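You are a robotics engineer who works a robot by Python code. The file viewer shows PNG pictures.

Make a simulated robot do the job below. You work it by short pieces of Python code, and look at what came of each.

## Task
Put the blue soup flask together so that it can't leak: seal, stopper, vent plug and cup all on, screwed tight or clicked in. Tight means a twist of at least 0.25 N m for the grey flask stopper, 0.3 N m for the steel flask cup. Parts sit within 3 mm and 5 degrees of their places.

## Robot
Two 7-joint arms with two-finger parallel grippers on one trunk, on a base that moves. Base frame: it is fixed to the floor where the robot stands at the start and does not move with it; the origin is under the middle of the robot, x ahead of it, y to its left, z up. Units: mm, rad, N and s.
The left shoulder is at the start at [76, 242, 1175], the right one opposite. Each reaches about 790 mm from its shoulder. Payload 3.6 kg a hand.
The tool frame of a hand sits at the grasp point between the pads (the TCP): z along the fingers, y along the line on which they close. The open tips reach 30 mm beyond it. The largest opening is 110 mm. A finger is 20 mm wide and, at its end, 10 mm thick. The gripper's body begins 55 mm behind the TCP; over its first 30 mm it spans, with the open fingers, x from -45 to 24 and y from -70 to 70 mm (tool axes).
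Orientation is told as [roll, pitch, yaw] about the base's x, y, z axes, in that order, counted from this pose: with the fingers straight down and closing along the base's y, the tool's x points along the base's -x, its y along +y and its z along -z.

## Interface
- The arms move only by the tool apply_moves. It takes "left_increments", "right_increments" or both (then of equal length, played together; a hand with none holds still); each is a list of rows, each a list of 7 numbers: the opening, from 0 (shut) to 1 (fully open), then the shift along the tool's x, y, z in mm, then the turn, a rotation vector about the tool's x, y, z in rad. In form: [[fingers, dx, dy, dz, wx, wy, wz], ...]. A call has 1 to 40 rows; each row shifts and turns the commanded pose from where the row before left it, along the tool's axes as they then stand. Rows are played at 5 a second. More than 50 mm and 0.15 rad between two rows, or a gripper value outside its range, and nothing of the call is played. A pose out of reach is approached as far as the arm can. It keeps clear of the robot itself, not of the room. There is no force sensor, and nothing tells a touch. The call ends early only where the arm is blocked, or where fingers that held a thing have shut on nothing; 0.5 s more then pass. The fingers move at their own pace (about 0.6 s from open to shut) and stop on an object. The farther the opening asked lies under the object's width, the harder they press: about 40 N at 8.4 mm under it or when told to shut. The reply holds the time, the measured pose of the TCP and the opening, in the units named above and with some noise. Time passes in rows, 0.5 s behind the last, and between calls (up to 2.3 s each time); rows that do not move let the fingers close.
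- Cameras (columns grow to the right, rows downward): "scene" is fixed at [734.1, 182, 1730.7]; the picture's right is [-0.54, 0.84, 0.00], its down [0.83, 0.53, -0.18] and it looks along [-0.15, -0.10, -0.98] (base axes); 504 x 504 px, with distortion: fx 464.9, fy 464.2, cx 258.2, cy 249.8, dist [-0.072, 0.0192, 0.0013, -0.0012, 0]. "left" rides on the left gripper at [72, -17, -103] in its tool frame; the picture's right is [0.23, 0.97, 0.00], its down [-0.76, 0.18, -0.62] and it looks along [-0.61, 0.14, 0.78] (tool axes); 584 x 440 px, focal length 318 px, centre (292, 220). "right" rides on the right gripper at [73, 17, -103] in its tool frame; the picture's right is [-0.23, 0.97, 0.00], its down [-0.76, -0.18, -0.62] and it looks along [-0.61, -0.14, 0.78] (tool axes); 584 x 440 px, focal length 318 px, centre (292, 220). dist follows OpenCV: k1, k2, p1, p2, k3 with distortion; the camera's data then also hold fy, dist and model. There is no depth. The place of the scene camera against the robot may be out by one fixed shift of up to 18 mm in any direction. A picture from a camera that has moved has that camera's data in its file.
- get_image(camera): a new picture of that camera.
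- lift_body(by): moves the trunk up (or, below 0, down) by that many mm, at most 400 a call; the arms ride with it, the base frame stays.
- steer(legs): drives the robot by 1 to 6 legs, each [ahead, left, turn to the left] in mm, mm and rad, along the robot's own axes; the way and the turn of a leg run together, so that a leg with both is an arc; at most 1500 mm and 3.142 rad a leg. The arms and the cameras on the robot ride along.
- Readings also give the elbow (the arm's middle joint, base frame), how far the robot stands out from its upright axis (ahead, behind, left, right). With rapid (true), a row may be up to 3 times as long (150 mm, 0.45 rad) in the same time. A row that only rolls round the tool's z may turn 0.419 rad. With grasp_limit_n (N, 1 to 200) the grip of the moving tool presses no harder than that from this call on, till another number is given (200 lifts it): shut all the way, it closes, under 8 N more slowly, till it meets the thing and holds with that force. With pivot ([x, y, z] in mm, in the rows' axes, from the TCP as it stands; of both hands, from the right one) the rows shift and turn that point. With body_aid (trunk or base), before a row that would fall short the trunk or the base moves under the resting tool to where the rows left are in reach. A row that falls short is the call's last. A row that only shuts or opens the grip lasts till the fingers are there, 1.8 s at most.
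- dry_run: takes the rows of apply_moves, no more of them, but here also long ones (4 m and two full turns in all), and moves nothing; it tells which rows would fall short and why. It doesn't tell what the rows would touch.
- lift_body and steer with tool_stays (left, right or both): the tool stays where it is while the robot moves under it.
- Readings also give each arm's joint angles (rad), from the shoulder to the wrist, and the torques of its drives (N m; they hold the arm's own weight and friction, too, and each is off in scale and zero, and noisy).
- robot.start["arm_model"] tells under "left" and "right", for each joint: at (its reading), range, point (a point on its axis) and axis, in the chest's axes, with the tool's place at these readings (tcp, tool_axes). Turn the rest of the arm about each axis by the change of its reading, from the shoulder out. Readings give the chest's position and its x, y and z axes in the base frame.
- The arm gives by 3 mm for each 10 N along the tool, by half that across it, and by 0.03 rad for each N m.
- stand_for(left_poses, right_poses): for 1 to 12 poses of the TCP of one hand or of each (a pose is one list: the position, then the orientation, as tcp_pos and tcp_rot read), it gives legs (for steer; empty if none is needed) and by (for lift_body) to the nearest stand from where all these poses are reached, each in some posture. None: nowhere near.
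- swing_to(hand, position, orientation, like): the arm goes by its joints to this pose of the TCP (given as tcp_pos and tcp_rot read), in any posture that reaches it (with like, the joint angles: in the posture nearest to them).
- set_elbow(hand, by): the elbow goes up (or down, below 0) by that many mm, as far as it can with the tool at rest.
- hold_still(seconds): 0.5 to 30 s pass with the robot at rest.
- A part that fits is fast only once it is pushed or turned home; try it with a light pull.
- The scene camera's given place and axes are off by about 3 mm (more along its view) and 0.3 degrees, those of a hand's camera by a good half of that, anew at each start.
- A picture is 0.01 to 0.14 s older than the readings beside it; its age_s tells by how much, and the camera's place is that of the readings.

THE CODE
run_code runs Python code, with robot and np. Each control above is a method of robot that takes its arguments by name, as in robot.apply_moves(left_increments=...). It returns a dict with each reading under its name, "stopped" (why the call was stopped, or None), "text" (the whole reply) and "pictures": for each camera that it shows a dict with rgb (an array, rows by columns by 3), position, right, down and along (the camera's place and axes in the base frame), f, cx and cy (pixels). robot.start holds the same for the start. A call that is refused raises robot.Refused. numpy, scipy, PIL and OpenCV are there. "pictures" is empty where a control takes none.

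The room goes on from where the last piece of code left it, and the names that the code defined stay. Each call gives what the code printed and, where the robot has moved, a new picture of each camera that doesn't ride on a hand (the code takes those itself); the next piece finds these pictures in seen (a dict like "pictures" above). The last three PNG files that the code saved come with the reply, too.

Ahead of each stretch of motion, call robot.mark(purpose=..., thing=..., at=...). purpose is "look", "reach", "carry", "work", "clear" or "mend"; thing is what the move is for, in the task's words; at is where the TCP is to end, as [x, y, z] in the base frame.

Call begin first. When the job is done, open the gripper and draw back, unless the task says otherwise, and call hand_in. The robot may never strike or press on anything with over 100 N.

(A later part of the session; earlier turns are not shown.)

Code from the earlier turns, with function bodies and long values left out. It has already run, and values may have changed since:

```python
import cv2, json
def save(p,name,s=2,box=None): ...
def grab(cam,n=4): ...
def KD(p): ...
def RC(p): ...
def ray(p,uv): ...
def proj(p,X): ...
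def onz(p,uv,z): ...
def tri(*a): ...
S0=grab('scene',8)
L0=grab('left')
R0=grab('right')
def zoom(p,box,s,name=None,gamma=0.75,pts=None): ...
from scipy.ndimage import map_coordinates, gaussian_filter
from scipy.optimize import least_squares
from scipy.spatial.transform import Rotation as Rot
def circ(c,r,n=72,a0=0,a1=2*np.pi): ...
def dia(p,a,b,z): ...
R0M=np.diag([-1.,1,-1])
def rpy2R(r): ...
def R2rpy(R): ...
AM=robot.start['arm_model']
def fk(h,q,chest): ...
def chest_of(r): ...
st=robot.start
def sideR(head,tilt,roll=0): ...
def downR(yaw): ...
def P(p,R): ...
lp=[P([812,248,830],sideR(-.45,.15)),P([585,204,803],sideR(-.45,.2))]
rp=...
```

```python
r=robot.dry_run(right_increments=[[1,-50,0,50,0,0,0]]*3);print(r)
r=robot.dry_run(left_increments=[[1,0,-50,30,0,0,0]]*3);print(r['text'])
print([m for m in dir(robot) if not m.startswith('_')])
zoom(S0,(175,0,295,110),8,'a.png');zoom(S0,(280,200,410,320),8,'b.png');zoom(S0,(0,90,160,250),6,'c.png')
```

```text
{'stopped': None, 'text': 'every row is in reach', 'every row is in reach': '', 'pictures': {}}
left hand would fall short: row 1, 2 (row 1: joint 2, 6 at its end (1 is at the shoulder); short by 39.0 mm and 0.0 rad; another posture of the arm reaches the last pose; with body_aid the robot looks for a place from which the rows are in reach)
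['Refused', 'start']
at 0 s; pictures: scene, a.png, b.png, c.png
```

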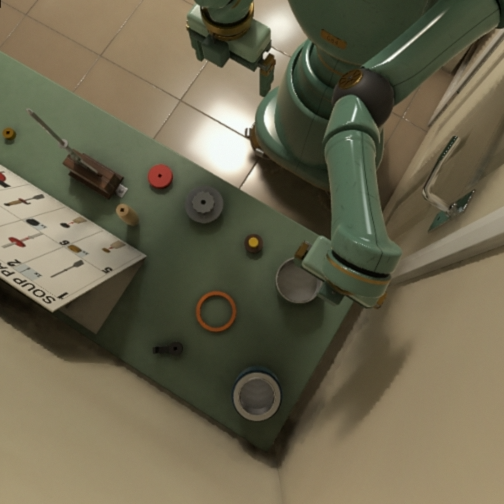

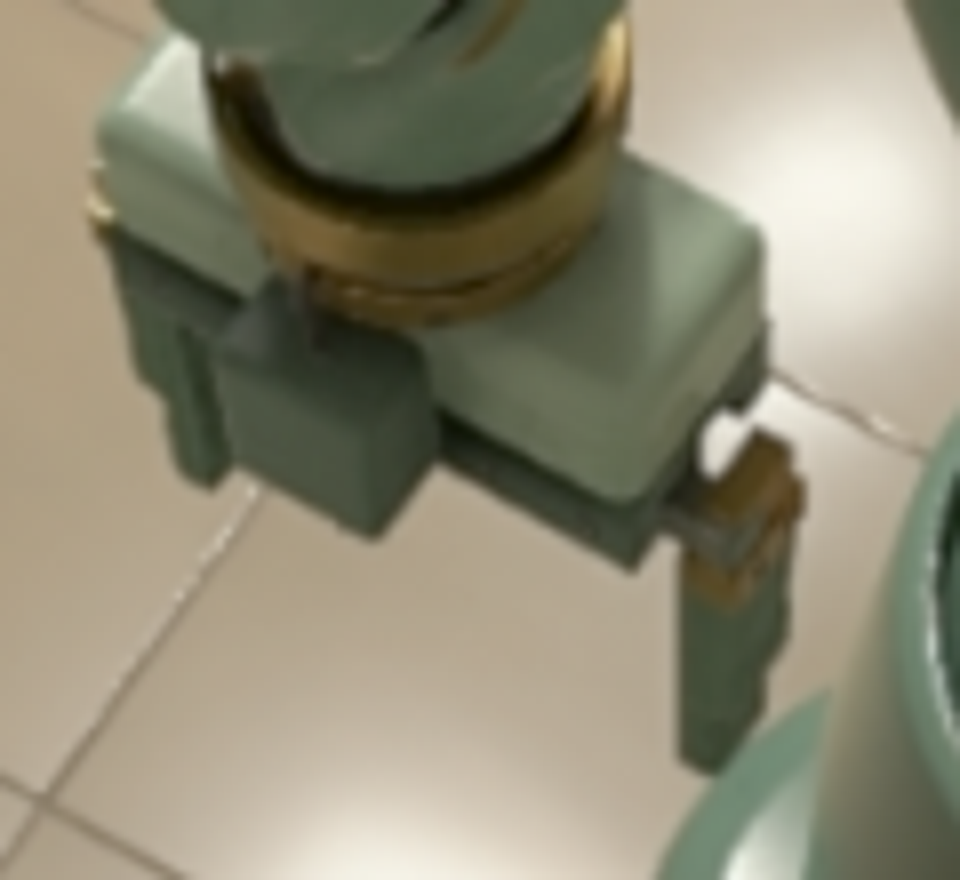

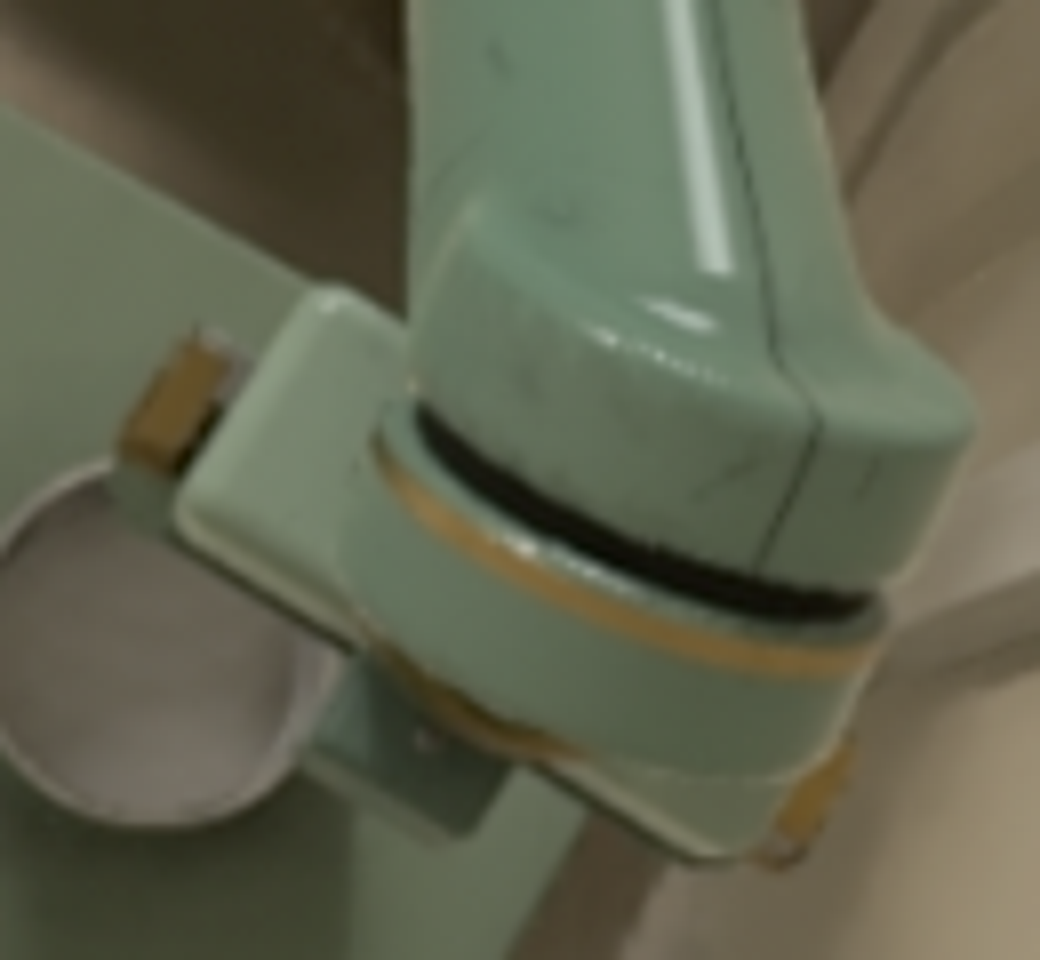

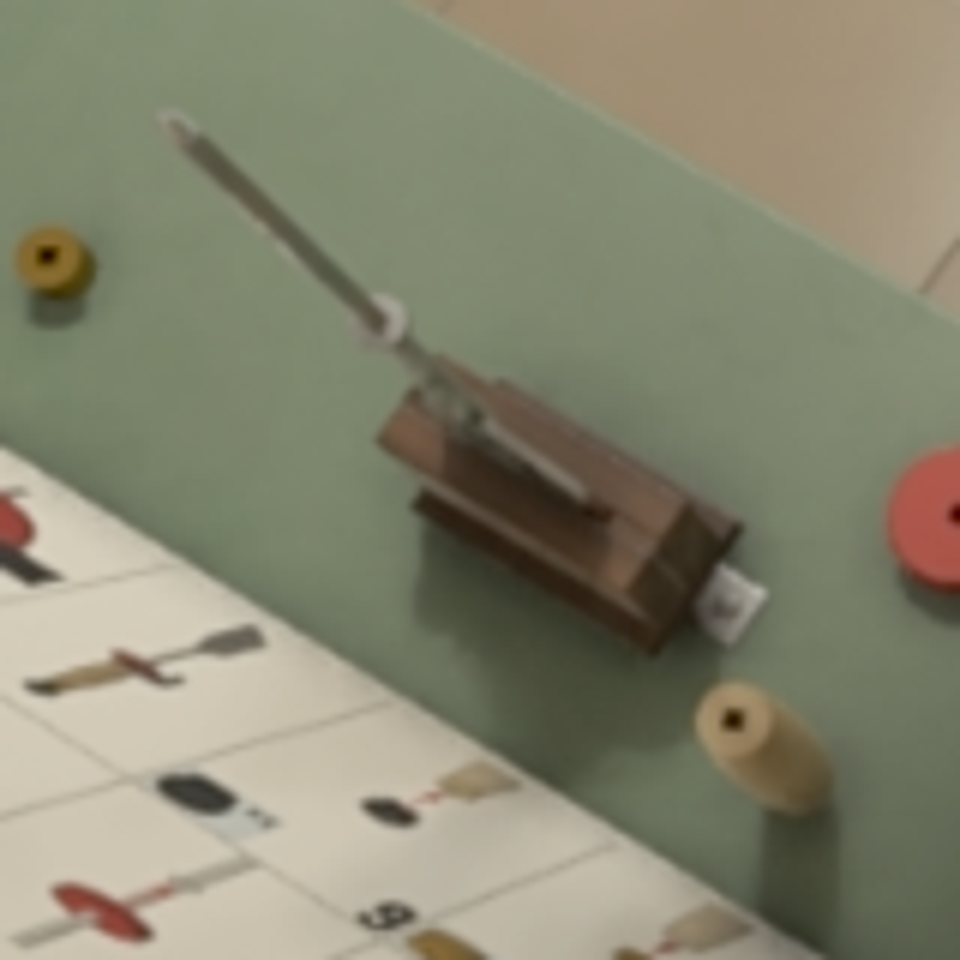

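```python
def U(v): v=np.array(v,float);return v/np.linalg.norm(v)
def rv(a,t): return Rot.from_rotvec(U(a)*t).as_matrix()
def pk1(a,u,v):
    u=u-a*(a@u);v=v-a*(a@v);return np.arctan2(a@np.cross(u,v),u@v)
def dec3(a1,a2,a3,R):
    u=a3;v=R@a3;c=a1@a2
    al=(c*(a2@u)-a1@v)/(c*c-1);be=(c*(a1@v)-a2@u)/(c*c-1);n=np.cross(a1,a2)
    g=(1-al*al-be*be-2*al*be*c)/(n@n)
    if g<0: return []
    out=[]
    for s in(1,-1):
        z=al*a1+be*a2+s*np.sqrt(g)*n;t2=pk1(a2,u,z);t1=pk1(a1,z,v)
        R3=(rv(a1,t1)@rv(a2,t2)).T@R;w=U(np.cross(a3,[.3,.5,.2]));out.append([t1,t2,pk1(a3,w,R3@w)])
    return out
wrap=lambda a:(np.array(a)+np.pi)%(2*np.pi)-np.pi
def ik(h,p,R,chest,sw):
    # sw: 0 elbow down, + outward, pi up
    m=AM[h];cp,cR=chest;A=[U(a) for a in m['axis']];Pt=np.array(m['point']);at=np.array(m['at']);rg=np.array(m['range'])
    Rt=cR.T@R@np.array(m['tool_axes']);w=cR.T@(np.array(p)-cp)+Rt@(Pt[5]-np.array(m['tcp']));S=Pt[1];d=np.linalg.norm(w-S)
    f=lambda t:np.linalg.norm(Pt[3]+rv(A[3],t)@(Pt[5]-Pt[3])-S)-d
    lo,hi=0.15-at[3],rg[3,1]-at[3]
    if f(lo)*f(hi)>0: return []
    from scipy.optimize import brentq
    t4=brentq(f,lo,hi,xtol=1e-4);w0=Pt[3]+rv(A[3],t4)@(Pt[5]-Pt[3])-S
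    e1=U(w0);e2=U((Pt[3]-S)-e1*(e1@(Pt[3]-S)));g1=U(w-S);dn=cR.T@[0,0,-1.];dn=U(dn-g1*(g1@dn));o=np.cross(g1,dn)*(1 if h=='left' else -1)
    g2=np.cos(sw)*dn+np.sin(sw)*o;Rs=np.c_[g1,g2,np.cross(g1,g2)]@np.c_[e1,e2,np.cross(e1,e2)].T
    out=[]
    for a in dec3(A[0],A[1],A[2],Rs):
        for b in dec3(A[4],A[5],A[6],(Rs@rv(A[3],t4)).T@Rt):
            q=wrap(at+np.array(a+[t4]+b));mg=np.minimum(q-rg[:,0],rg[:,1]-q)
            if mg[:6].min()>0: out.append((q,mg[:6].min(),cR@(S+Rs@(Pt[3]-S))+cp))
    return out
c0=chest_of(st)
def chest_at(x,y,hd,dz=0):
    Rz=rv([0,0,1],hd);return Rz@(c0[0]-[3,0,0])+[x,y,dz],Rz@c0[1]
np.set_printoptions(suppress=True,linewidth=170,precision=2)
def side(c,head,tilt,back=18,roll=0):
    R=sideR(np.radians(head),np.radians(tilt),roll);return np.array(c,float)-R[:,2]*back,R
def show(h,name,p,R,ch,sws=(0,30,60,90,120)):
    for s in sws:
        for q,mg,e in ik(h,p,R,ch,np.radians(s)):
            if q[1]<1.6: print(name,s,q,'m%.2f'%mg,e.round())
ch=chest_at(225,-170,0,-60)
for n,p in(('ring',(742,87,786)),('corner',(829,240,930)),('W',(710,30,920)),('Whi',(710,30,1020)),('stop',(569,-57,805)),('plug',(583,73,800))): show('left',n,p,downR(0),ch,(60,90,120))
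for n,(p,R) in(('hold',side((710,30,825),30,8)),('wait',side((530,-215,880),15,10)),('cup',side((600,197,803),50,14)),('flip',side((600,130,900),50,-14,roll=np.pi))): show('right',n,p,R,ch,(0,45,90))
```

```text
ring 60 [ 0.97  0.66 -0.87  1.57  1.72 -2.13  1.39] m0.73 [500. 244. 950.]
ring 90 [ 1.41  0.78 -1.56  1.57  1.84 -1.63  1.3 ] m0.94 [ 528.  271. 1041.]
ring 90 [ 1.41  0.78 -1.56  1.57 -2.29  1.63 -2.82] m0.58 [ 528.  271. 1041.]
ring 120 [ 1.86  0.67 -2.24  1.57  2.01 -1.16  1.14] m0.32 [ 557.  246. 1132.]
ring 120 [ 1.86  0.67 -2.24  1.57 -1.76  1.16 -2.63] m0.32 [ 557.  246. 1132.]
corner 60 [ 1.44  0.7  -0.9   0.97  1.95 -2.3   0.99] m0.56 [ 546.  254. 1060.]
corner 90 [ 1.74  0.77 -1.57  0.97  2.2  -1.92  0.82] m0.67 [ 541.  269. 1117.]
corner 90 [ 1.74  0.77 -1.57  0.97 -2.19  1.92  2.72] m0.67 [ 541.  269. 1117.]
corner 120 [ 2.04  0.7  -2.24  0.97  2.51 -1.59  0.61] m0.32 [ 545.  254. 1175.]
corner 120 [ 2.04  0.7  -2.24  0.97 -1.57  1.59  2.81] m0.32 [ 545.  254. 1175.]
W 60 [ 1.22  0.63 -0.91  1.82  2.32 -2.63  2.07] m0.24 [ 539.  237. 1003.]
W 90 [ 1.72  0.76 -1.57  1.82  2.17 -1.9   1.67] m0.69 [ 543.  266. 1112.]
W 90 [ 1.72  0.76 -1.57  1.82 -2.19  1.9  -2.7 ] m0.67 [ 543.  266. 1112.]
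W 120 [ 2.21  0.63 -2.24  1.82  2.26 -1.35  1.37] m0.33 [ 541.  237. 1221.]
W 120 [ 2.21  0.63 -2.24  1.82 -1.64  1.35 -2.53] m0.33 [ 541.  237. 1221.]
Whi 90 [ 1.93  0.74 -1.54  1.77  2.47 -2.11  1.76] m0.39 [ 541.  261. 1166.]
Whi 90 [ 1.93  0.74 -1.54  1.77 -2.11  2.11 -2.82] m0.74 [ 541.  261. 1166.]
Whi 120 [ 2.41  0.63 -2.2   1.77  2.54 -1.56  1.36] m0.32 [ 515.  235. 1270.]
Whi 120 [ 2.41  0.63 -2.2   1.77 -1.52  1.56 -2.7 ] m0.36 [ 515.  235. 1270.]
stop 60 [ 0.95  0.57 -1.19  2.21  1.88 -2.36  2.31] m0.31 [503. 217. 929.]
stop 90 [ 1.49  0.61 -1.77  2.21  1.74 -1.71  2.16] m0.31 [ 560.  228. 1047.]
stop 90 [ 1.49  0.61 -1.77  2.21 -2.45  1.71 -2.03] m0.31 [ 560.  228. 1047.]
stop 120 [ 1.96  0.42 -2.27  2.21  1.68 -1.13  2.08] m0.30 [ 588.  177. 1164.]
stop 120 [ 1.96  0.42 -2.27  2.21 -2.07  1.13 -1.67] m0.30 [ 588.  177. 1164.]
plug 60 [ 0.58  0.86 -0.7   2.25  1.85 -2.36  1.87] m0.26 [409. 295. 925.]
plug 90 [ 1.31  1.06 -1.57  2.25  1.71 -1.71  1.74] m0.26 [ 460.  330. 1043.]
plug 90 [ 1.31  1.06 -1.57  2.25 -2.48  1.71 -2.44] m0.26 [ 460.  330. 1043.]
plug 120 [ 2.04  0.86 -2.44  2.25  1.62 -1.13  1.69] m0.13 [ 512.  295. 1161.]
plug 120 [ 2.04  0.86 -2.44  2.25 -2.13  1.13 -2.07] m0.13 [ 512.  295. 1161.]
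hold 0 [ 0.34 -0.26 -0.94  1.45 -0.78 -0.64 -2.05] m0.15 [ 368. -310.  827.]
hold 0 [ 0.34 -0.26 -0.94  1.45  2.04  0.64  0.76] m0.15 [ 368. -310.  827.]
hold 45 [ 0.81 -0.08 -1.48  1.45 -0.44 -1.13 -1.39] m0.32 [ 487. -358.  871.]
hold 45 [ 0.81 -0.08 -1.48  1.45  2.09  1.13  1.14] m0.32 [ 487. -358.  871.]
hold 90 [ 1.3  -0.17 -2.03  1.45  0.04 -1.49 -0.76] m0.23 [ 567. -333.  976.]
hold 90 [ 1.3  -0.17 -2.03  1.45  2.32  1.49  1.51] m0.23 [ 567. -333.  976.]
wait 0 [ 0.03  0.5  -1.3   2.49 -0.78 -1.42 -1.69] m0.02 [ 268. -536.  829.]
wait 0 [ 0.03  0.5  -1.3   2.49  1.54  1.42  0.64] m0.02 [ 268. -536.  829.]
wait 45 [ 0.83  0.43 -2.01  2.49 -0.09 -2.42 -0.83] m0.02 [ 471. -519.  876.]
wait 45 [ 0.83  0.43 -2.01  2.49  1.21  2.42  0.46] m0.02 [ 471. -519.  876.]
flip 0 [ 0.31 -0.32 -1.13  1.38 -1.81 -0.33  1.92] m0.08 [ 353. -289.  832.]
flip 0 [ 0.31 -0.32 -1.13  1.38  1.17  0.33 -1.39] m0.08 [ 353. -289.  832.]
flip 45 [ 0.79 -0.23 -1.63  1.38 -1.03 -0.93  2.07] m0.17 [ 472. -313.  874.]
flip 45 [ 0.79 -0.23 -1.63  1.38  1.62  0.93 -1.57] m0.17 [ 472. -313.  874.]
flip 90 [ 1.26 -0.37 -2.12  1.38 -0.4  -1.47  2.54] m0.03 [ 542. -276.  975.]
flip 90 [ 1.26 -0.37 -2.12  1.38  1.88  1.47 -1.45] m0.03 [ 542. -276.  975.]
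at 0 s; pictures: none, as the robot has not moved
```

```python
ch1=chest_at(3,-215,0)
show('left','pre',(510,87,960),downR(0),ch1,(0,30,45,60,75,90))
pw,Rw=np.array([295,-335,900.]),sideR(np.radians(15),np.radians(10))
show('right','wait',pw,Rw,ch1,(-60,-45,-30,0,30,45))
def simswing(h,q0,q1,ch):
    p0=fk(h,q0,ch)[0];p1=fk(h,q1,ch)[0];d=U(p1-p0)
    for s in np.linspace(0,1,9):
        p,R,pts=fk(h,np.array(q0)*(1-s)+np.array(q1)*s,ch);t=np.clip((p-p0)@d,0,np.linalg.norm(p1-p0))
        print(p.round(),R[:,2],'elb',pts[3].round(),'dev',np.linalg.norm(p-p0-t*d).round())
def pick(h,p,R,ch,sw,s6=-1):
    return [q for q,mg,e in ik(h,p,R,ch,np.radians(sw)) if q[1]<1.6 and q[5]*s6>0][0]
ql=pick('left',(510,87,960),downR(0),ch1,75);qr=pick('right',pw,Rw,ch1,-20)
simswing('left',st['left_joint angles'],ql,ch1);print();simswing('right',st['right_joint angles'],qr,ch1)
print(); simswing('left',st['left_joint angles'],pick('left',(510,87,960),downR(0),ch1,90,1),ch1)
```

```text
pre 60 [ 1.12  0.8  -0.77  1.7   2.17 -2.51  1.66] m0.36 [ 279.  235. 1059.]
pre 75 [ 1.35  0.91 -1.13  1.7   2.11 -2.16  1.48] m0.70 [ 278.  256. 1108.]
pre 75 [ 1.35  0.91 -1.13  1.7  -2.53  2.16  3.12] m0.33 [ 278.  256. 1108.]
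pre 90 [ 1.66  0.95 -1.56  1.7   2.12 -1.86  1.35] m0.74 [ 280.  263. 1161.]
pre 90 [ 1.66  0.95 -1.56  1.7  -2.21  1.86 -2.98] m0.66 [ 280.  263. 1161.]
wait -60 [-0.84 -0.11 -0.27  2.46  0.82 -0.23  2.13] m0.05 [-169. -416.  983.]
wait -60 [-0.84 -0.11 -0.27  2.46 -2.44  0.23 -1.13] m0.05 [-169. -416.  983.]
wait -45 [-0.76  0.12 -0.38  2.46 -0.58 -0.21 -2.68] m0.05 [-156. -484.  965.]
wait -45 [-0.76  0.12 -0.38  2.46  2.46  0.21  0.36] m0.05 [-156. -484.  965.]
wait -30 [-0.66  0.33 -0.52  2.46 -1.03 -0.44 -2.03] m0.05 [-125. -546.  951.]
wait -30 [-0.66  0.33 -0.52  2.46  1.89  0.44  0.88] m0.05 [-125. -546.  951.]
wait 0 [-0.3   0.7  -0.92  2.46 -1.   -1.01 -1.57] m0.05 [ -20. -640.  939.]
wait 0 [-0.3   0.7  -0.92  2.46  1.61  1.01  1.04] m0.05 [ -20. -640.  939.]
wait 30 [ 0.34  0.85 -1.59  2.46 -0.74 -1.6  -1.18] m0.05 [ 116. -672.  951.]
wait 30 [ 0.34  0.85 -1.59  2.46  1.45  1.6   1.01] m0.05 [ 116. -672.  951.]
wait 45 [ 0.68  0.8  -1.96  2.46 -0.54 -1.92 -0.94] m0.05 [ 185. -662.  965.]
wait 45 [ 0.68  0.8  -1.96  2.46  1.36  1.92  0.96] m0.05 [ 185. -662.  965.]
[ 600.   26. 1020.] [-0.  0. -1.] elb [ 358.  -80. 1092.] dev 0.0
[ 604.  179. 1118.] [ 0.11  0.64 -0.76] elb [ 371.  -36. 1091.] dev 180.0
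[ 605.  254. 1278.] [ 0.21  0.97 -0.13] elb [ 377.    9. 1090.] dev 344.0
[ 608.  211. 1432.] [0.32 0.76 0.57] elb [ 376.   53. 1091.] dev 452.0
[ 621.   78. 1494.] [0.44 0.11 0.89] elb [ 369.   97. 1092.] dev 477.0
[ 637.  -60. 1422.] [ 0.55 -0.56  0.62] elb [ 356.  140. 1094.] dev 412.0
[ 633. -113. 1250.] [ 0.54 -0.84 -0.08] elb [ 337.  181. 1098.] dev 271.0
[ 587.  -51. 1070.] [ 0.33 -0.58 -0.75] elb [ 311.  220. 1102.] dev 93.0
[510.  87. 960.] [ 0. -0. -1.] elb [ 278.  256. 1108.] dev 0.0

[ 405. -285. 1080.] [ 0. -0. -1.] elb [ 346. -567. 1287.] dev 0.0
[ 354. -220. 1021.] [-0.23  0.32 -0.92] elb [ 368. -568. 1195.] dev 82.0
[ 298. -165. 1005.] [-0.43  0.61 -0.67] elb [ 359. -569. 1101.] dev 153.0
[ 264. -129. 1021.] [-0.46  0.84 -0.29] elb [ 320. -570. 1015.] dev 201.0
[ 262. -119. 1045.] [-0.28  0.95  0.09] elb [ 256. -572.  946.] dev 212.0
[ 288. -138. 1051.] [0.07 0.94 0.33] elb [ 173. -574.  901.] dev 183.0
[ 318. -184. 1024.] [0.48 0.8  0.35] elb [  80. -576.  885.] dev 127.0
[ 326. -253.  967.] [0.81 0.56 0.15] elb [ -13. -579.  900.] dev 64.0
[ 295. -335.  900.] [ 0.95  0.25 -0.17] elb [ -96. -583.  944.] dev 0.0

[ 600.   26. 1020.] [-0.  0. -1.] elb [ 358.  -80. 1092.] dev 0.0
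[ 555.  164. 1142.] [-0.13  0.61 -0.78] elb [ 374.  -36. 1103.] dev 185.0
[ 464.  201. 1289.] [-0.47  0.83 -0.3 ] elb [ 383.    9. 1115.] dev 344.0
[ 374.  130. 1389.] [-0.83  0.56  0.08] elb [ 384.   54. 1126.] dev 444.0
[ 332.    4. 1398.] [-0.99  0.    0.15] elb [ 378.   98. 1137.] dev 464.0
[ 354.  -98. 1317.] [-0.87 -0.48 -0.12] elb [ 365.  142. 1146.] dev 404.0
[ 418. -117. 1185.] [-0.56 -0.63 -0.54] elb [ 345.  185. 1153.] dev 284.0
[ 480.  -44. 1055.] [-0.23 -0.41 -0.88] elb [ 317.  226. 1158.] dev 138.0
[510.  87. 960.] [-0. -0. -1.] elb [ 280.  263. 1161.] dev 0.0
at 0 s; pictures: none, as the robot has not moved
```

```python
def segd(a,b,c,d):
    s=np.linspace(0,1,30)[:,None];A=np.array(a)*(1-s)+np.array(b)*s;B=np.array(c)*(1-s)+np.array(d)*s
    return np.linalg.norm(A[:,None]-B[None],axis=2).min()
def clear(h,q,ch):
    p,R,pts=fk(h,q,ch);S,E,W=pts[1],pts[3],pts[5]
    if h=='right': o=((641,-300,755),(641,-300,1075));return min(segd(S,E,*o),segd(E,W,*o))-55
    o=((270,290,1000),(400,290,1000));return min(segd(S,E,*o)-60,segd(E,W,*o)-60,330-E[1]-50)
def rng(h,name,p,R,ch,sws):
    out={1:[],-1:[]}
    for s in sws:
        for q,mg,e in ik(h,p,R,ch,np.radians(s)):
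            if q[1]<1.6: out[int(np.sign(q[5]))].append('%d:c%d(j4 %.1f,%.1f,%.1f,%.1f)'%(s,clear(h,q,ch),q[3],q[4],q[5],q[6]))
    print(name,' '.join(out[1]))
    if h=='left': print('   neg',' '.join(out[-1]))
print('paddle',tri((S0,(63.5,143.3)),(R0,(172,292))),tri((S0,(100,175)),(R0,(206,245.5))),'handle',tri((S0,(121.7,209.5)),(R0,(268,266.5))))
for b in[(225,-140,.55,0),(215,-150,.65,0)]:
    ch=chest_at(*b);print(b,fk('left',np.zeros(7),ch)[2][1],fk('right',np.zeros(7),ch)[2][1])
    for n,p in(('ring',(742,87,786)),('W',(720,50,910)),('Whi',(720,50,1020)),('stop',(569,-57,805)),('plug',(583,73,800)),('hand',(580,120,930))): rng('right',n,p,downR(.8),ch,(60,75,90,105,120,135))
    for n,(p,R) in(('corner',side((829,240,828),15,14)),('hold',side((720,50,828),-12,14)),('cup',side((600,197,803),15,14)),('precup',side((600,197,803),15,14,90)),('flip',side((580,120,890),0,-14,roll=np.pi))): rng('left',n,p,R,ch,(-30,0,30,60,90))
```

```text
paddle (array([ 638.7, -308.1,  903.4]), [14.0, 14.0]) (array([ 640. , -267.7,  810.9]), [3.2, 3.2]) handle (array([ 677.5, -173.1,  842.1]), [2.7, 2.7])
(225, -140, 0.55, 0) [ 160.68  103.61 1174.7 ] [ 413.35 -308.5  1174.7 ]
ring 60:c41(j4 1.0,-2.8,1.8,3.1) 75:c36(j4 1.0,-2.5,1.7,-3.0) 90:c40(j4 1.0,-2.2,1.5,-2.9) 105:c53(j4 1.0,-1.9,1.3,-2.9) 120:c72(j4 1.0,-1.6,1.2,-2.8) 135:c93(j4 1.0,-1.3,1.0,-2.8)
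W 75:c1(j4 1.5,-2.5,2.0,-3.0) 90:c28(j4 1.5,-2.2,1.8,-2.8) 105:c61(j4 1.5,-1.9,1.5,-2.7) 120:c93(j4 1.5,-1.7,1.3,-2.7) 135:c121(j4 1.5,-1.4,1.1,-2.7)
Whi 75:c36(j4 1.5,-2.5,2.3,-3.1) 90:c65(j4 1.5,-2.2,2.0,-2.9) 105:c96(j4 1.5,-1.9,1.7,-2.8) 120:c125(j4 1.5,-1.6,1.5,-2.8) 135:c149(j4 1.5,-1.3,1.3,-2.8)
stop 75:c-35(j4 2.1,-2.8,1.9,-2.5) 90:c-33(j4 2.1,-2.5,1.6,-2.2) 105:c14(j4 2.1,-2.4,1.3,-2.0) 120:c60(j4 2.1,-2.2,1.1,-1.8) 135:c101(j4 2.1,-2.1,0.8,-1.6)
plug 75:c25(j4 1.6,-2.6,1.8,-2.5) 90:c36(j4 1.6,-2.3,1.5,-2.4) 105:c63(j4 1.6,-2.1,1.3,-2.2) 120:c95(j4 1.6,-1.9,1.1,-2.1) 135:c125(j4 1.6,-1.6,0.8,-2.1)
hand 75:c63(j4 1.6,-2.5,2.1,-2.6) 90:c80(j4 1.6,-2.2,1.8,-2.5) 105:c105(j4 1.6,-1.9,1.5,-2.4) 120:c131(j4 1.6,-1.7,1.3,-2.3) 135:c155(j4 1.6,-1.4,1.1,-2.3)
corner 0:c100(j4 0.9,2.6,0.2,0.4) 30:c53(j4 0.9,2.3,0.4,1.2) 60:c2(j4 0.9,2.3,0.6,1.6) 90:c-16(j4 0.9,2.4,0.7,1.9)
   neg 0:c100(j4 0.9,-0.4,-0.2,-2.6) 30:c53(j4 0.9,-0.7,-0.4,-1.8) 60:c2(j4 0.9,-0.5,-0.6,-1.3) 90:c-16(j4 0.9,-0.3,-0.7,-0.9)
hold 0:c139(j4 1.6,-2.8,0.5,-0.6) 30:c69(j4 1.6,2.9,0.4,0.5) 60:c-5(j4 1.6,2.4,0.6,1.3) 90:c-44(j4 1.6,2.2,0.9,1.7)
   neg 0:c139(j4 1.6,0.6,-0.5,2.8) 30:c69(j4 1.6,-0.1,-0.4,-2.4) 60:c-5(j4 1.6,-0.4,-0.6,-1.5) 90:c-44(j4 1.6,-0.4,-0.9,-0.9)
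cup -30:c146(j4 1.9,-2.6,0.5,-1.1) 0:c146(j4 1.9,2.8,0.4,0.2) 30:c69(j4 1.9,2.2,0.7,1.0) 60:c-21(j4 1.9,2.0,1.0,1.3) 90:c-65(j4 1.9,2.0,1.4,1.6)
   neg -30:c146(j4 1.9,0.7,-0.5,2.3) 0:c146(j4 1.9,-0.2,-0.4,-2.7) 30:c69(j4 1.9,-0.6,-0.7,-1.8) 60:c-21(j4 1.9,-0.6,-1.0,-1.2) 90:c-65(j4 1.9,-0.3,-1.4,-0.8)
precup -30:c148(j4 2.1,-2.6,0.5,-1.1) 0:c148(j4 2.1,2.6,0.4,0.3) 30:c66(j4 2.1,2.1,0.7,1.0) 60:c-32(j4 2.1,1.9,1.2,1.3) 90:c-78(j4 2.1,1.8,1.6,1.4)
   neg -30:c148(j4 2.1,0.8,-0.5,2.3) 0:c148(j4 2.1,-0.3,-0.4,-2.6) 30:c66(j4 2.1,-0.7,-0.7,-1.7) 60:c-32(j4 2.1,-0.6,-1.2,-1.2) 90:c-78(j4 2.1,-0.3,-1.6,-0.7)
flip -30:c173(j4 1.9,-1.5,0.7,0.9) 0:c172(j4 1.9,-0.4,0.3,0.2) 30:c67(j4 1.9,1.0,0.5,-1.0) 60:c-19(j4 1.9,1.3,1.0,-1.3) 90:c-57(j4 1.9,1.3,1.6,-1.5)
   neg -30:c173(j4 1.9,2.0,-0.7,-1.9) 30:c67(j4 1.9,-1.9,-0.5,2.4) 60:c-19(j4 1.9,-1.3,-1.0,2.4) 90:c-57(j4 1.9,-0.9,-1.6,2.6)
(215, -150, 0.65, 0) [ 126.68   85.97 1174.7 ] [ 419.23 -298.86 1174.7 ]
ring 60:c37(j4 1.1,-2.8,1.8,3.1) 75:c32(j4 1.1,-2.5,1.7,-3.0) 90:c37(j4 1.1,-2.2,1.5,-2.9) 105:c53(j4 1.1,-1.9,1.3,-2.8) 120:c73(j4 1.1,-1.7,1.1,-2.8) 135:c95(j4 1.1,-1.3,1.0,-2.8)
W 75:c1(j4 1.6,-2.5,2.0,-3.0) 90:c29(j4 1.6,-2.2,1.8,-2.8) 105:c62(j4 1.6,-2.0,1.5,-2.7) 120:c95(j4 1.6,-1.7,1.3,-2.6) 135:c123(j4 1.6,-1.4,1.1,-2.6)
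Whi 75:c36(j4 1.6,-2.5,2.3,-3.1) 90:c65(j4 1.6,-2.2,2.0,-2.9) 105:c96(j4 1.6,-1.9,1.7,-2.8) 120:c125(j4 1.6,-1.6,1.5,-2.8) 135:c148(j4 1.6,-1.3,1.3,-2.8)
stop 75:c-38(j4 2.2,-2.8,1.9,-2.5) 90:c-31(j4 2.2,-2.6,1.6,-2.2) 105:c17(j4 2.2,-2.4,1.3,-2.0) 120:c62(j4 2.2,-2.3,1.1,-1.8) 135:c102(j4 2.2,-2.2,0.8,-1.6)
plug 75:c26(j4 1.7,-2.6,1.8,-2.5) 90:c39(j4 1.7,-2.4,1.6,-2.3) 105:c66(j4 1.7,-2.1,1.3,-2.2) 120:c97(j4 1.7,-1.9,1.1,-2.1) 135:c127(j4 1.7,-1.6,0.8,-2.0)
hand 75:c65(j4 1.6,-2.5,2.1,-2.6) 90:c81(j4 1.6,-2.2,1.8,-2.4) 105:c106(j4 1.6,-1.9,1.5,-2.3) 120:c132(j4 1.6,-1.7,1.3,-2.3) 135:c155(j4 1.6,-1.4,1.1,-2.3)
corner 0:c91(j4 0.5,1.2,0.1,1.9) 30:c71(j4 0.5,1.7,0.2,1.8) 60:c54(j4 0.5,2.0,0.4,2.0) 90:c47(j4 0.5,2.3,0.5,2.2)
   neg 0:c91(j4 0.5,-1.9,-0.1,-1.2) 30:c71(j4 0.5,-1.3,-0.2,-1.2) 60:c54(j4 0.5,-0.9,-0.4,-1.0) 90:c47(j4 0.5,-0.6,-0.5,-0.7)
hold 0:c156(j4 1.4,-2.7,0.5,-0.7) 60:c12(j4 1.4,2.4,0.5,1.3) 90:c-26(j4 1.4,2.3,0.7,1.8)
   neg 0:c156(j4 1.4,0.7,-0.5,2.7) 30:c88(j4 1.4,0.1,-0.3,-2.6) 60:c12(j4 1.4,-0.5,-0.5,-1.6) 90:c-26(j4 1.4,-0.5,-0.7,-0.9)
cup -30:c146(j4 1.8,-2.7,0.5,-1.1) 30:c87(j4 1.8,2.3,0.6,1.0) 60:c0(j4 1.8,2.1,0.9,1.4) 90:c-44(j4 1.8,2.1,1.3,1.6)
   neg -30:c146(j4 1.8,0.7,-0.5,2.3) 0:c146(j4 1.8,-0.1,-0.4,-2.9) 30:c87(j4 1.8,-0.6,-0.6,-1.9) 60:c0(j4 1.8,-0.5,-0.9,-1.3) 90:c-44(j4 1.8,-0.3,-1.3,-0.8)
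precup -30:c148(j4 2.0,-2.7,0.5,-1.1) 0:c148(j4 2.0,2.8,0.4,0.1) 30:c87(j4 2.0,2.2,0.7,0.9) 60:c-11(j4 2.0,2.0,1.1,1.3) 90:c-60(j4 2.0,2.0,1.5,1.5)
   neg -30:c148(j4 2.0,0.8,-0.5,2.3) 0:c148(j4 2.0,-0.1,-0.4,-2.8) 30:c87(j4 2.0,-0.6,-0.7,-1.8) 60:c-11(j4 2.0,-0.6,-1.1,-1.3) 90:c-60(j4 2.0,-0.3,-1.5,-0.8)
flip -30:c173(j4 1.8,-1.6,0.7,0.9) 0:c173(j4 1.8,-0.6,0.3,0.5) 30:c88(j4 1.8,0.9,0.5,-0.9) 60:c2(j4 1.8,1.3,0.9,-1.2) 90:c-38(j4 1.8,1.4,1.5,-1.3)
   neg -30:c173(j4 1.8,2.0,-0.7,-1.8) 0:c173(j4 1.8,2.7,-0.3,-2.5) 30:c88(j4 1.8,-2.0,-0.5,2.5) 60:c2(j4 1.8,-1.3,-0.9,2.4) 90:c-38(j4 1.8,-0.9,-1.5,2.6)
at 0 s; pictures: none, as the robot has not moved
```

```python
CMD={};GR={'left':1.,'right':1.};LAST=st
def meas(h,r=None):
    r=r or LAST;return np.array(r[h+'_tcp_pos']),rpy2R(r[h+'_tcp_rot'])
def rep(r,hs=('left','right')):
    print('t',r['t'],'stopped',r['stopped'],'base',r['robot x, y, heading'],'chest',r['chest position'])
    for h in hs: print(h,r[h+'_tcp_pos'],r[h+'_tcp_rot'],'w',r[h+'_width'],'elb',r[h+'_elbow'],'\n   q',r[h+'_joint angles'],'tq',r[h+'_joint torques'])
def sync(r,hs=('left','right')):
    global LAST;LAST=r
    for h in hs: CMD[h]=meas(h,r)
robot.mark(purpose='reach',thing='blue soup flask',at=[718,72,1021])
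r=robot.steer(legs=[[117,-170,0]]);sync(r);rep(r);print(r['text'])
L1=grab('left');R1=grab('right');save(L1,'l.png');save(R1,'r.png')
```

```text
t 2.4 stopped None base [116.1, -169.2, -0.002] chest [175.7, -169.0, 1177.6]
left [718.6, 73.0, 1021.2] [-0.001, 0.002, 0.0] w 109.9 elb [477.0, -31.7, 1092.1] 
   q [1.368, -0.408, 0.719, 1.215, 0.923, 2.829, 1.37] tq [22.79, -0.54, -6.72, 3.56, 0.15, 0.2, -0.01]
right [524.1, -239.7, 1079.7] [0.0, 0.002, 0.0] w 110.0 elb [464.3, -521.4, 1286.6] 
   q [2.135, 0.452, -1.712, 1.957, -1.766, 1.778, -2.234] tq [9.95, 1.36, 10.1, -1.21, -0.01, 0.13, -0.06]
t: 2.4
left_tcp_pos: [718.6, 73.0, 1021.2]
left_tcp_rot: [-0.001, 0.002, 0.0]
left_width: 109.9
left_joint angles: [1.368, -0.408, 0.719, 1.215, 0.923, 2.829, 1.37]
left_joint torques: [22.79, -0.54, -6.72, 3.56, 0.15, 0.2, -0.01]
left_elbow: [477.0, -31.7, 1092.1]
right_tcp_pos: [524.1, -239.7, 1079.7]
right_tcp_rot: [0.0, 0.002, 0.0]
right_width: 110.0
right_joint angles: [2.135, 0.452, -1.712, 1.957, -1.766, 1.778, -2.234]
right_joint torques: [9.95, 1.36, 10.1, -1.21, -0.01, 0.13, -0.06]
right_elbow: [464.3, -521.4, 1286.6]
trunk travel left (down, up): [-291.0, 472.0]
robot x, y, heading: [116.1, -169.2, -0.002]
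stands out: [653.0, 317.0, 313.0, 412.0]
chest position: [175.7, -169.0, 1177.6]
chest axes: [[0.9878, 0.0001, -0.1558], [-0.0002, 1.0, -0.0006], [0.1558, 0.0007, 0.9878]]
at 2 s; pictures: scene, l.png, r.png
```

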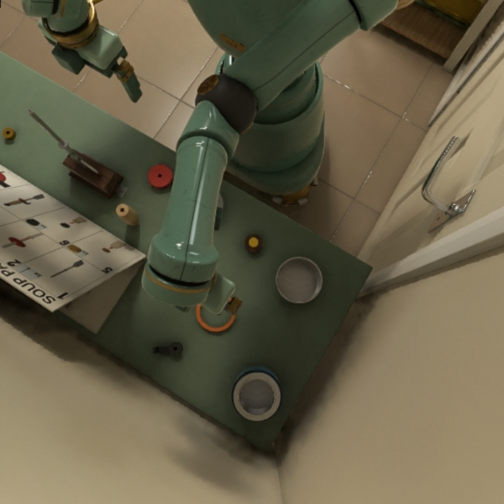

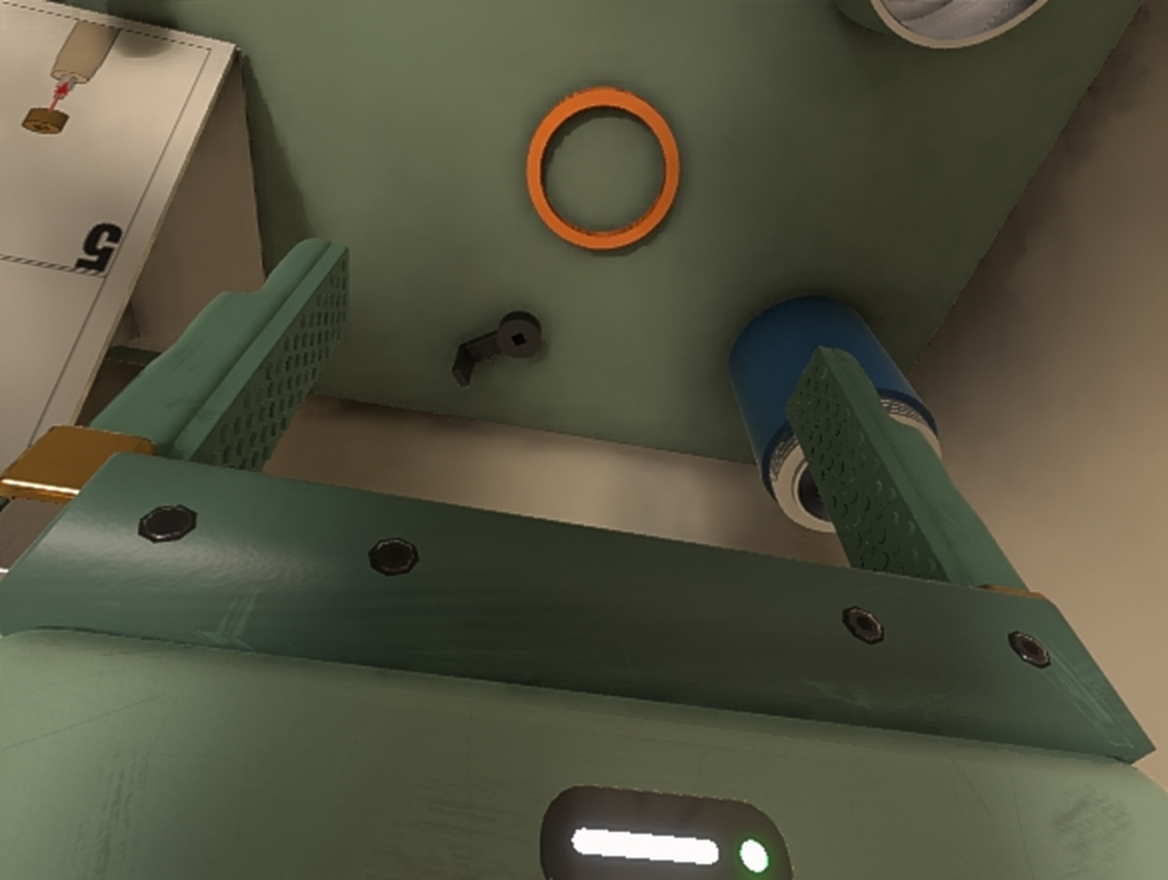

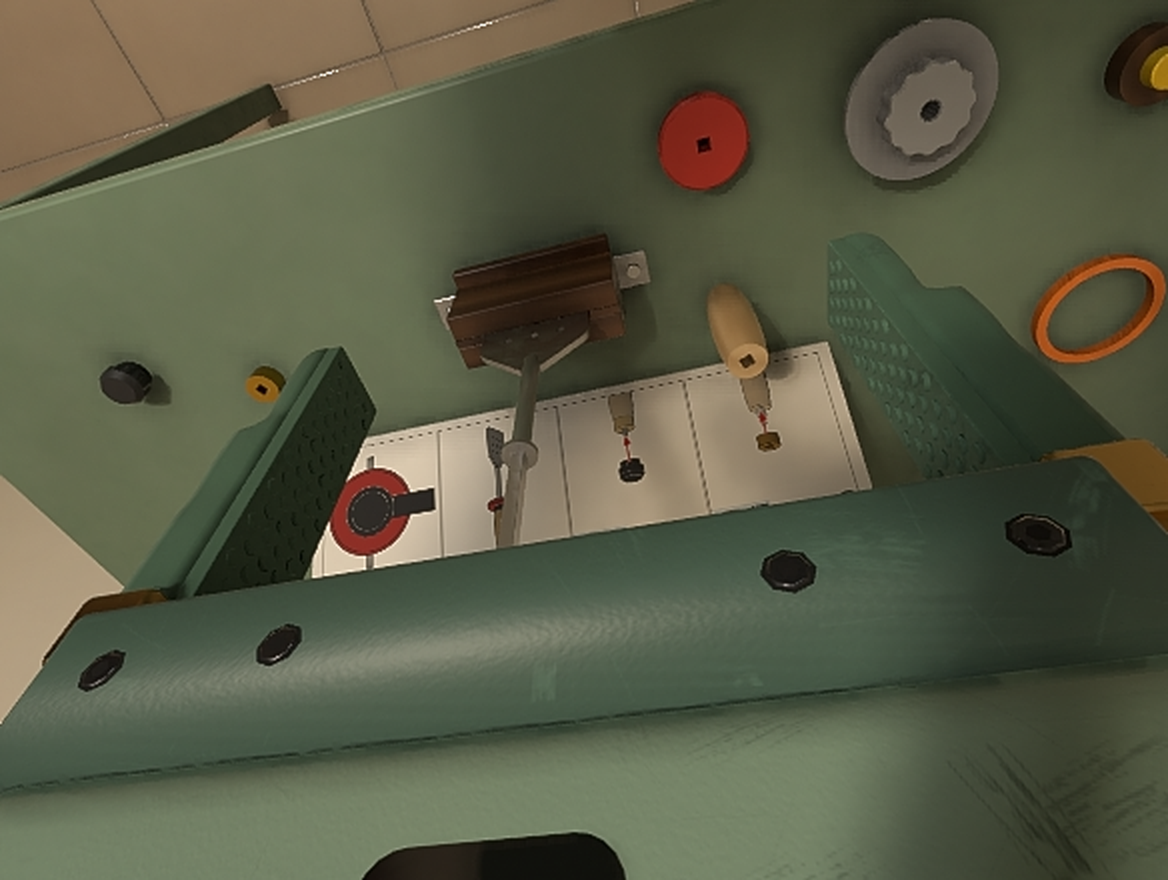

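```python
def edges(p,c,r,w=3,feat=None,sign=0,n=90,a0=0,a1=2*np.pi,thr=4,Rm=None):
    t=np.linspace(a0,a1,n,endpoint=False);e=np.c_[np.cos(t),np.sin(t),0*t];tg=np.c_[-np.sin(t),np.cos(t),0*t]
    if Rm is not None: e=e@Rm.T;tg=tg@Rm.T
    X=np.array(c)+r*e;uv=proj(p,X);T=proj(p,X+.1*tg)-uv;N=np.c_[T[:,1],-T[:,0]];N/=np.linalg.norm(N,axis=1)[:,None]
    N*=np.sign(((proj(p,X+.1*e)-uv)*N).sum(1))[:,None]
    im=p['rgb'].astype(float);F=im@np.array(feat if feat is not None else [.33,.34,.33]);s=np.arange(-w,w+.01,.1);out=[]
    H,Wd=F.shape
    for u,nn in zip(uv,N):
        if not(2<u[0]<Wd-3 and 2<u[1]<H-3): continue
        f=lambda o:map_coordinates(F,[u[1]+(s+o)*nn[1],u[0]+(s+o)*nn[0]],order=1,mode='nearest')
        g=gaussian_filter(f(.7)-f(-.7),3);g=np.abs(g) if sign==0 else g*sign;k=g.argmax()
        if g[k]>thr and 0<k<len(s)-1: out.append(u+s[k]*nn)
    return np.array(out).reshape(-1,2)
def backz(p,uv,z):
    K,D=KD(p);n=cv2.undistortPoints(np.array(uv,float)[:,None],K,D)[:,0];d=np.c_[n,np.ones(len(n))]@RC(p)
    return p['position']+d*((z-p['position'][2])/d[:,2])[:,None]
def fitc(views,c,r,fixz=False,fixr=False,ws=(5,2.5,1.5),**k):
    x=np.array(list(c)+[r],float);free=[0,1]+([] if fixz else [2])+([] if fixr else [3])
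    for w in ws:
        E=[edges(p,x[:3],x[3],w,**k) for p in views]
        def res(v):
            y=x.copy();y[free]=v;return np.concatenate([np.linalg.norm(backz(p,e,y[2])[:,:2]-y[:2],axis=1)-y[3] for p,e in zip(views,E) if len(e)])
        s=least_squares(res,x[free],loss='cauchy',f_scale=.5);x[free]=s.x
    return x,round(float(np.median(np.abs(s.fun))),2),[len(e) for e in E]
OR=[1,-.7,-.3]
print('stopper hole',tri((R0,(328.3,176.2)),(R1,(465,55))),'red',tri((R0,(247.5,181.5)),(R1,(351.5,72))))
print('ring all',fitc([L0,L1,R0,R1],(742,87,760),42,feat=OR,sign=-1,thr=15))
for p in (L0,L1,R0,R1,S0): print(fitc([p],(742,87,760),42,fixz=True,feat=OR,sign=-1,thr=15),fitc([p],(742,87,760),33,fixz=True,feat=OR,sign=1,thr=15))
S1=grab('scene',8)
for z in (810,820):
  for p in (L0,L1,R0,S1): print('cup',fitc([p],(600,197,z),46,fixz=True,fixr=p is L1,feat=[1,-.5,0],sign=-1,thr=6))
print('paddle collar',tri((S0,(63.5,143.3)),(R1,(259,227.5))))
zoom(L1,(350,135,490,275),7,'a.png');zoom(R1,(410,0,584,190),6,'b.png')
```

```text
stopper hole (array([564.3, -54.4, 800.7]), [0.5, 0.5]) red (array([ 560.8, -173.4,  775.3]), [0.0, 0.0])
ring all (array([742.39,  88.49, 765.06,  41.54]), 0.41, [37, 90, 52, 20])
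(array([746.26,  85.28, 760.  ,  42.09]), 0.16, [43]) (array([747.03,  85.27, 760.  ,  34.66]), 0.14, [38])
(array([744.01,  88.91, 760.  ,  41.99]), 0.16, [90]) (array([743.26,  88.57, 760.  ,  33.63]), 0.37, [90])
(array([741.44,  90.56, 760.  ,  42.35]), 0.5, [50]) (array([747.39,  91.79, 760.  ,  34.34]), 0.17, [57])
(array([740.49,  91.54, 760.  ,  41.06]), 0.25, [46]) (array([743.13,  94.55, 760.  ,  31.18]), 0.48, [66])
(array([743.59,  83.25, 760.  ,  41.73]), 0.05, [90]) (array([743.63,  83.42, 760.  ,  33.65]), 0.15, [90])
cup (array([605.58, 196.45, 810.  ,  47.45]), 0.08, [86])
cup (array([603.17, 202.44, 810.  ,  46.  ]), 0.12, [24])
cup (array([608.66, 206.87, 810.  ,  47.64]), 0.08, [55])
cup (array([602.04, 192.86, 810.  ,  46.99]), 0.15, [90])
cup (array([603.11, 197.31, 820.  ,  45.94]), 0.08, [86])
cup (array([602.96, 197.44, 820.  ,  46.  ]), 0.06, [24])
cup (array([601.24, 199.88, 820.  ,  46.36]), 0.11, [55])
cup (array([603.46, 192.75, 820.  ,  46.46]), 0.16, [90])
paddle collar (array([ 639.7, -299.6,  941. ]), [1.4, 1.4])
at 2 s; pictures: a.png, b.png
```

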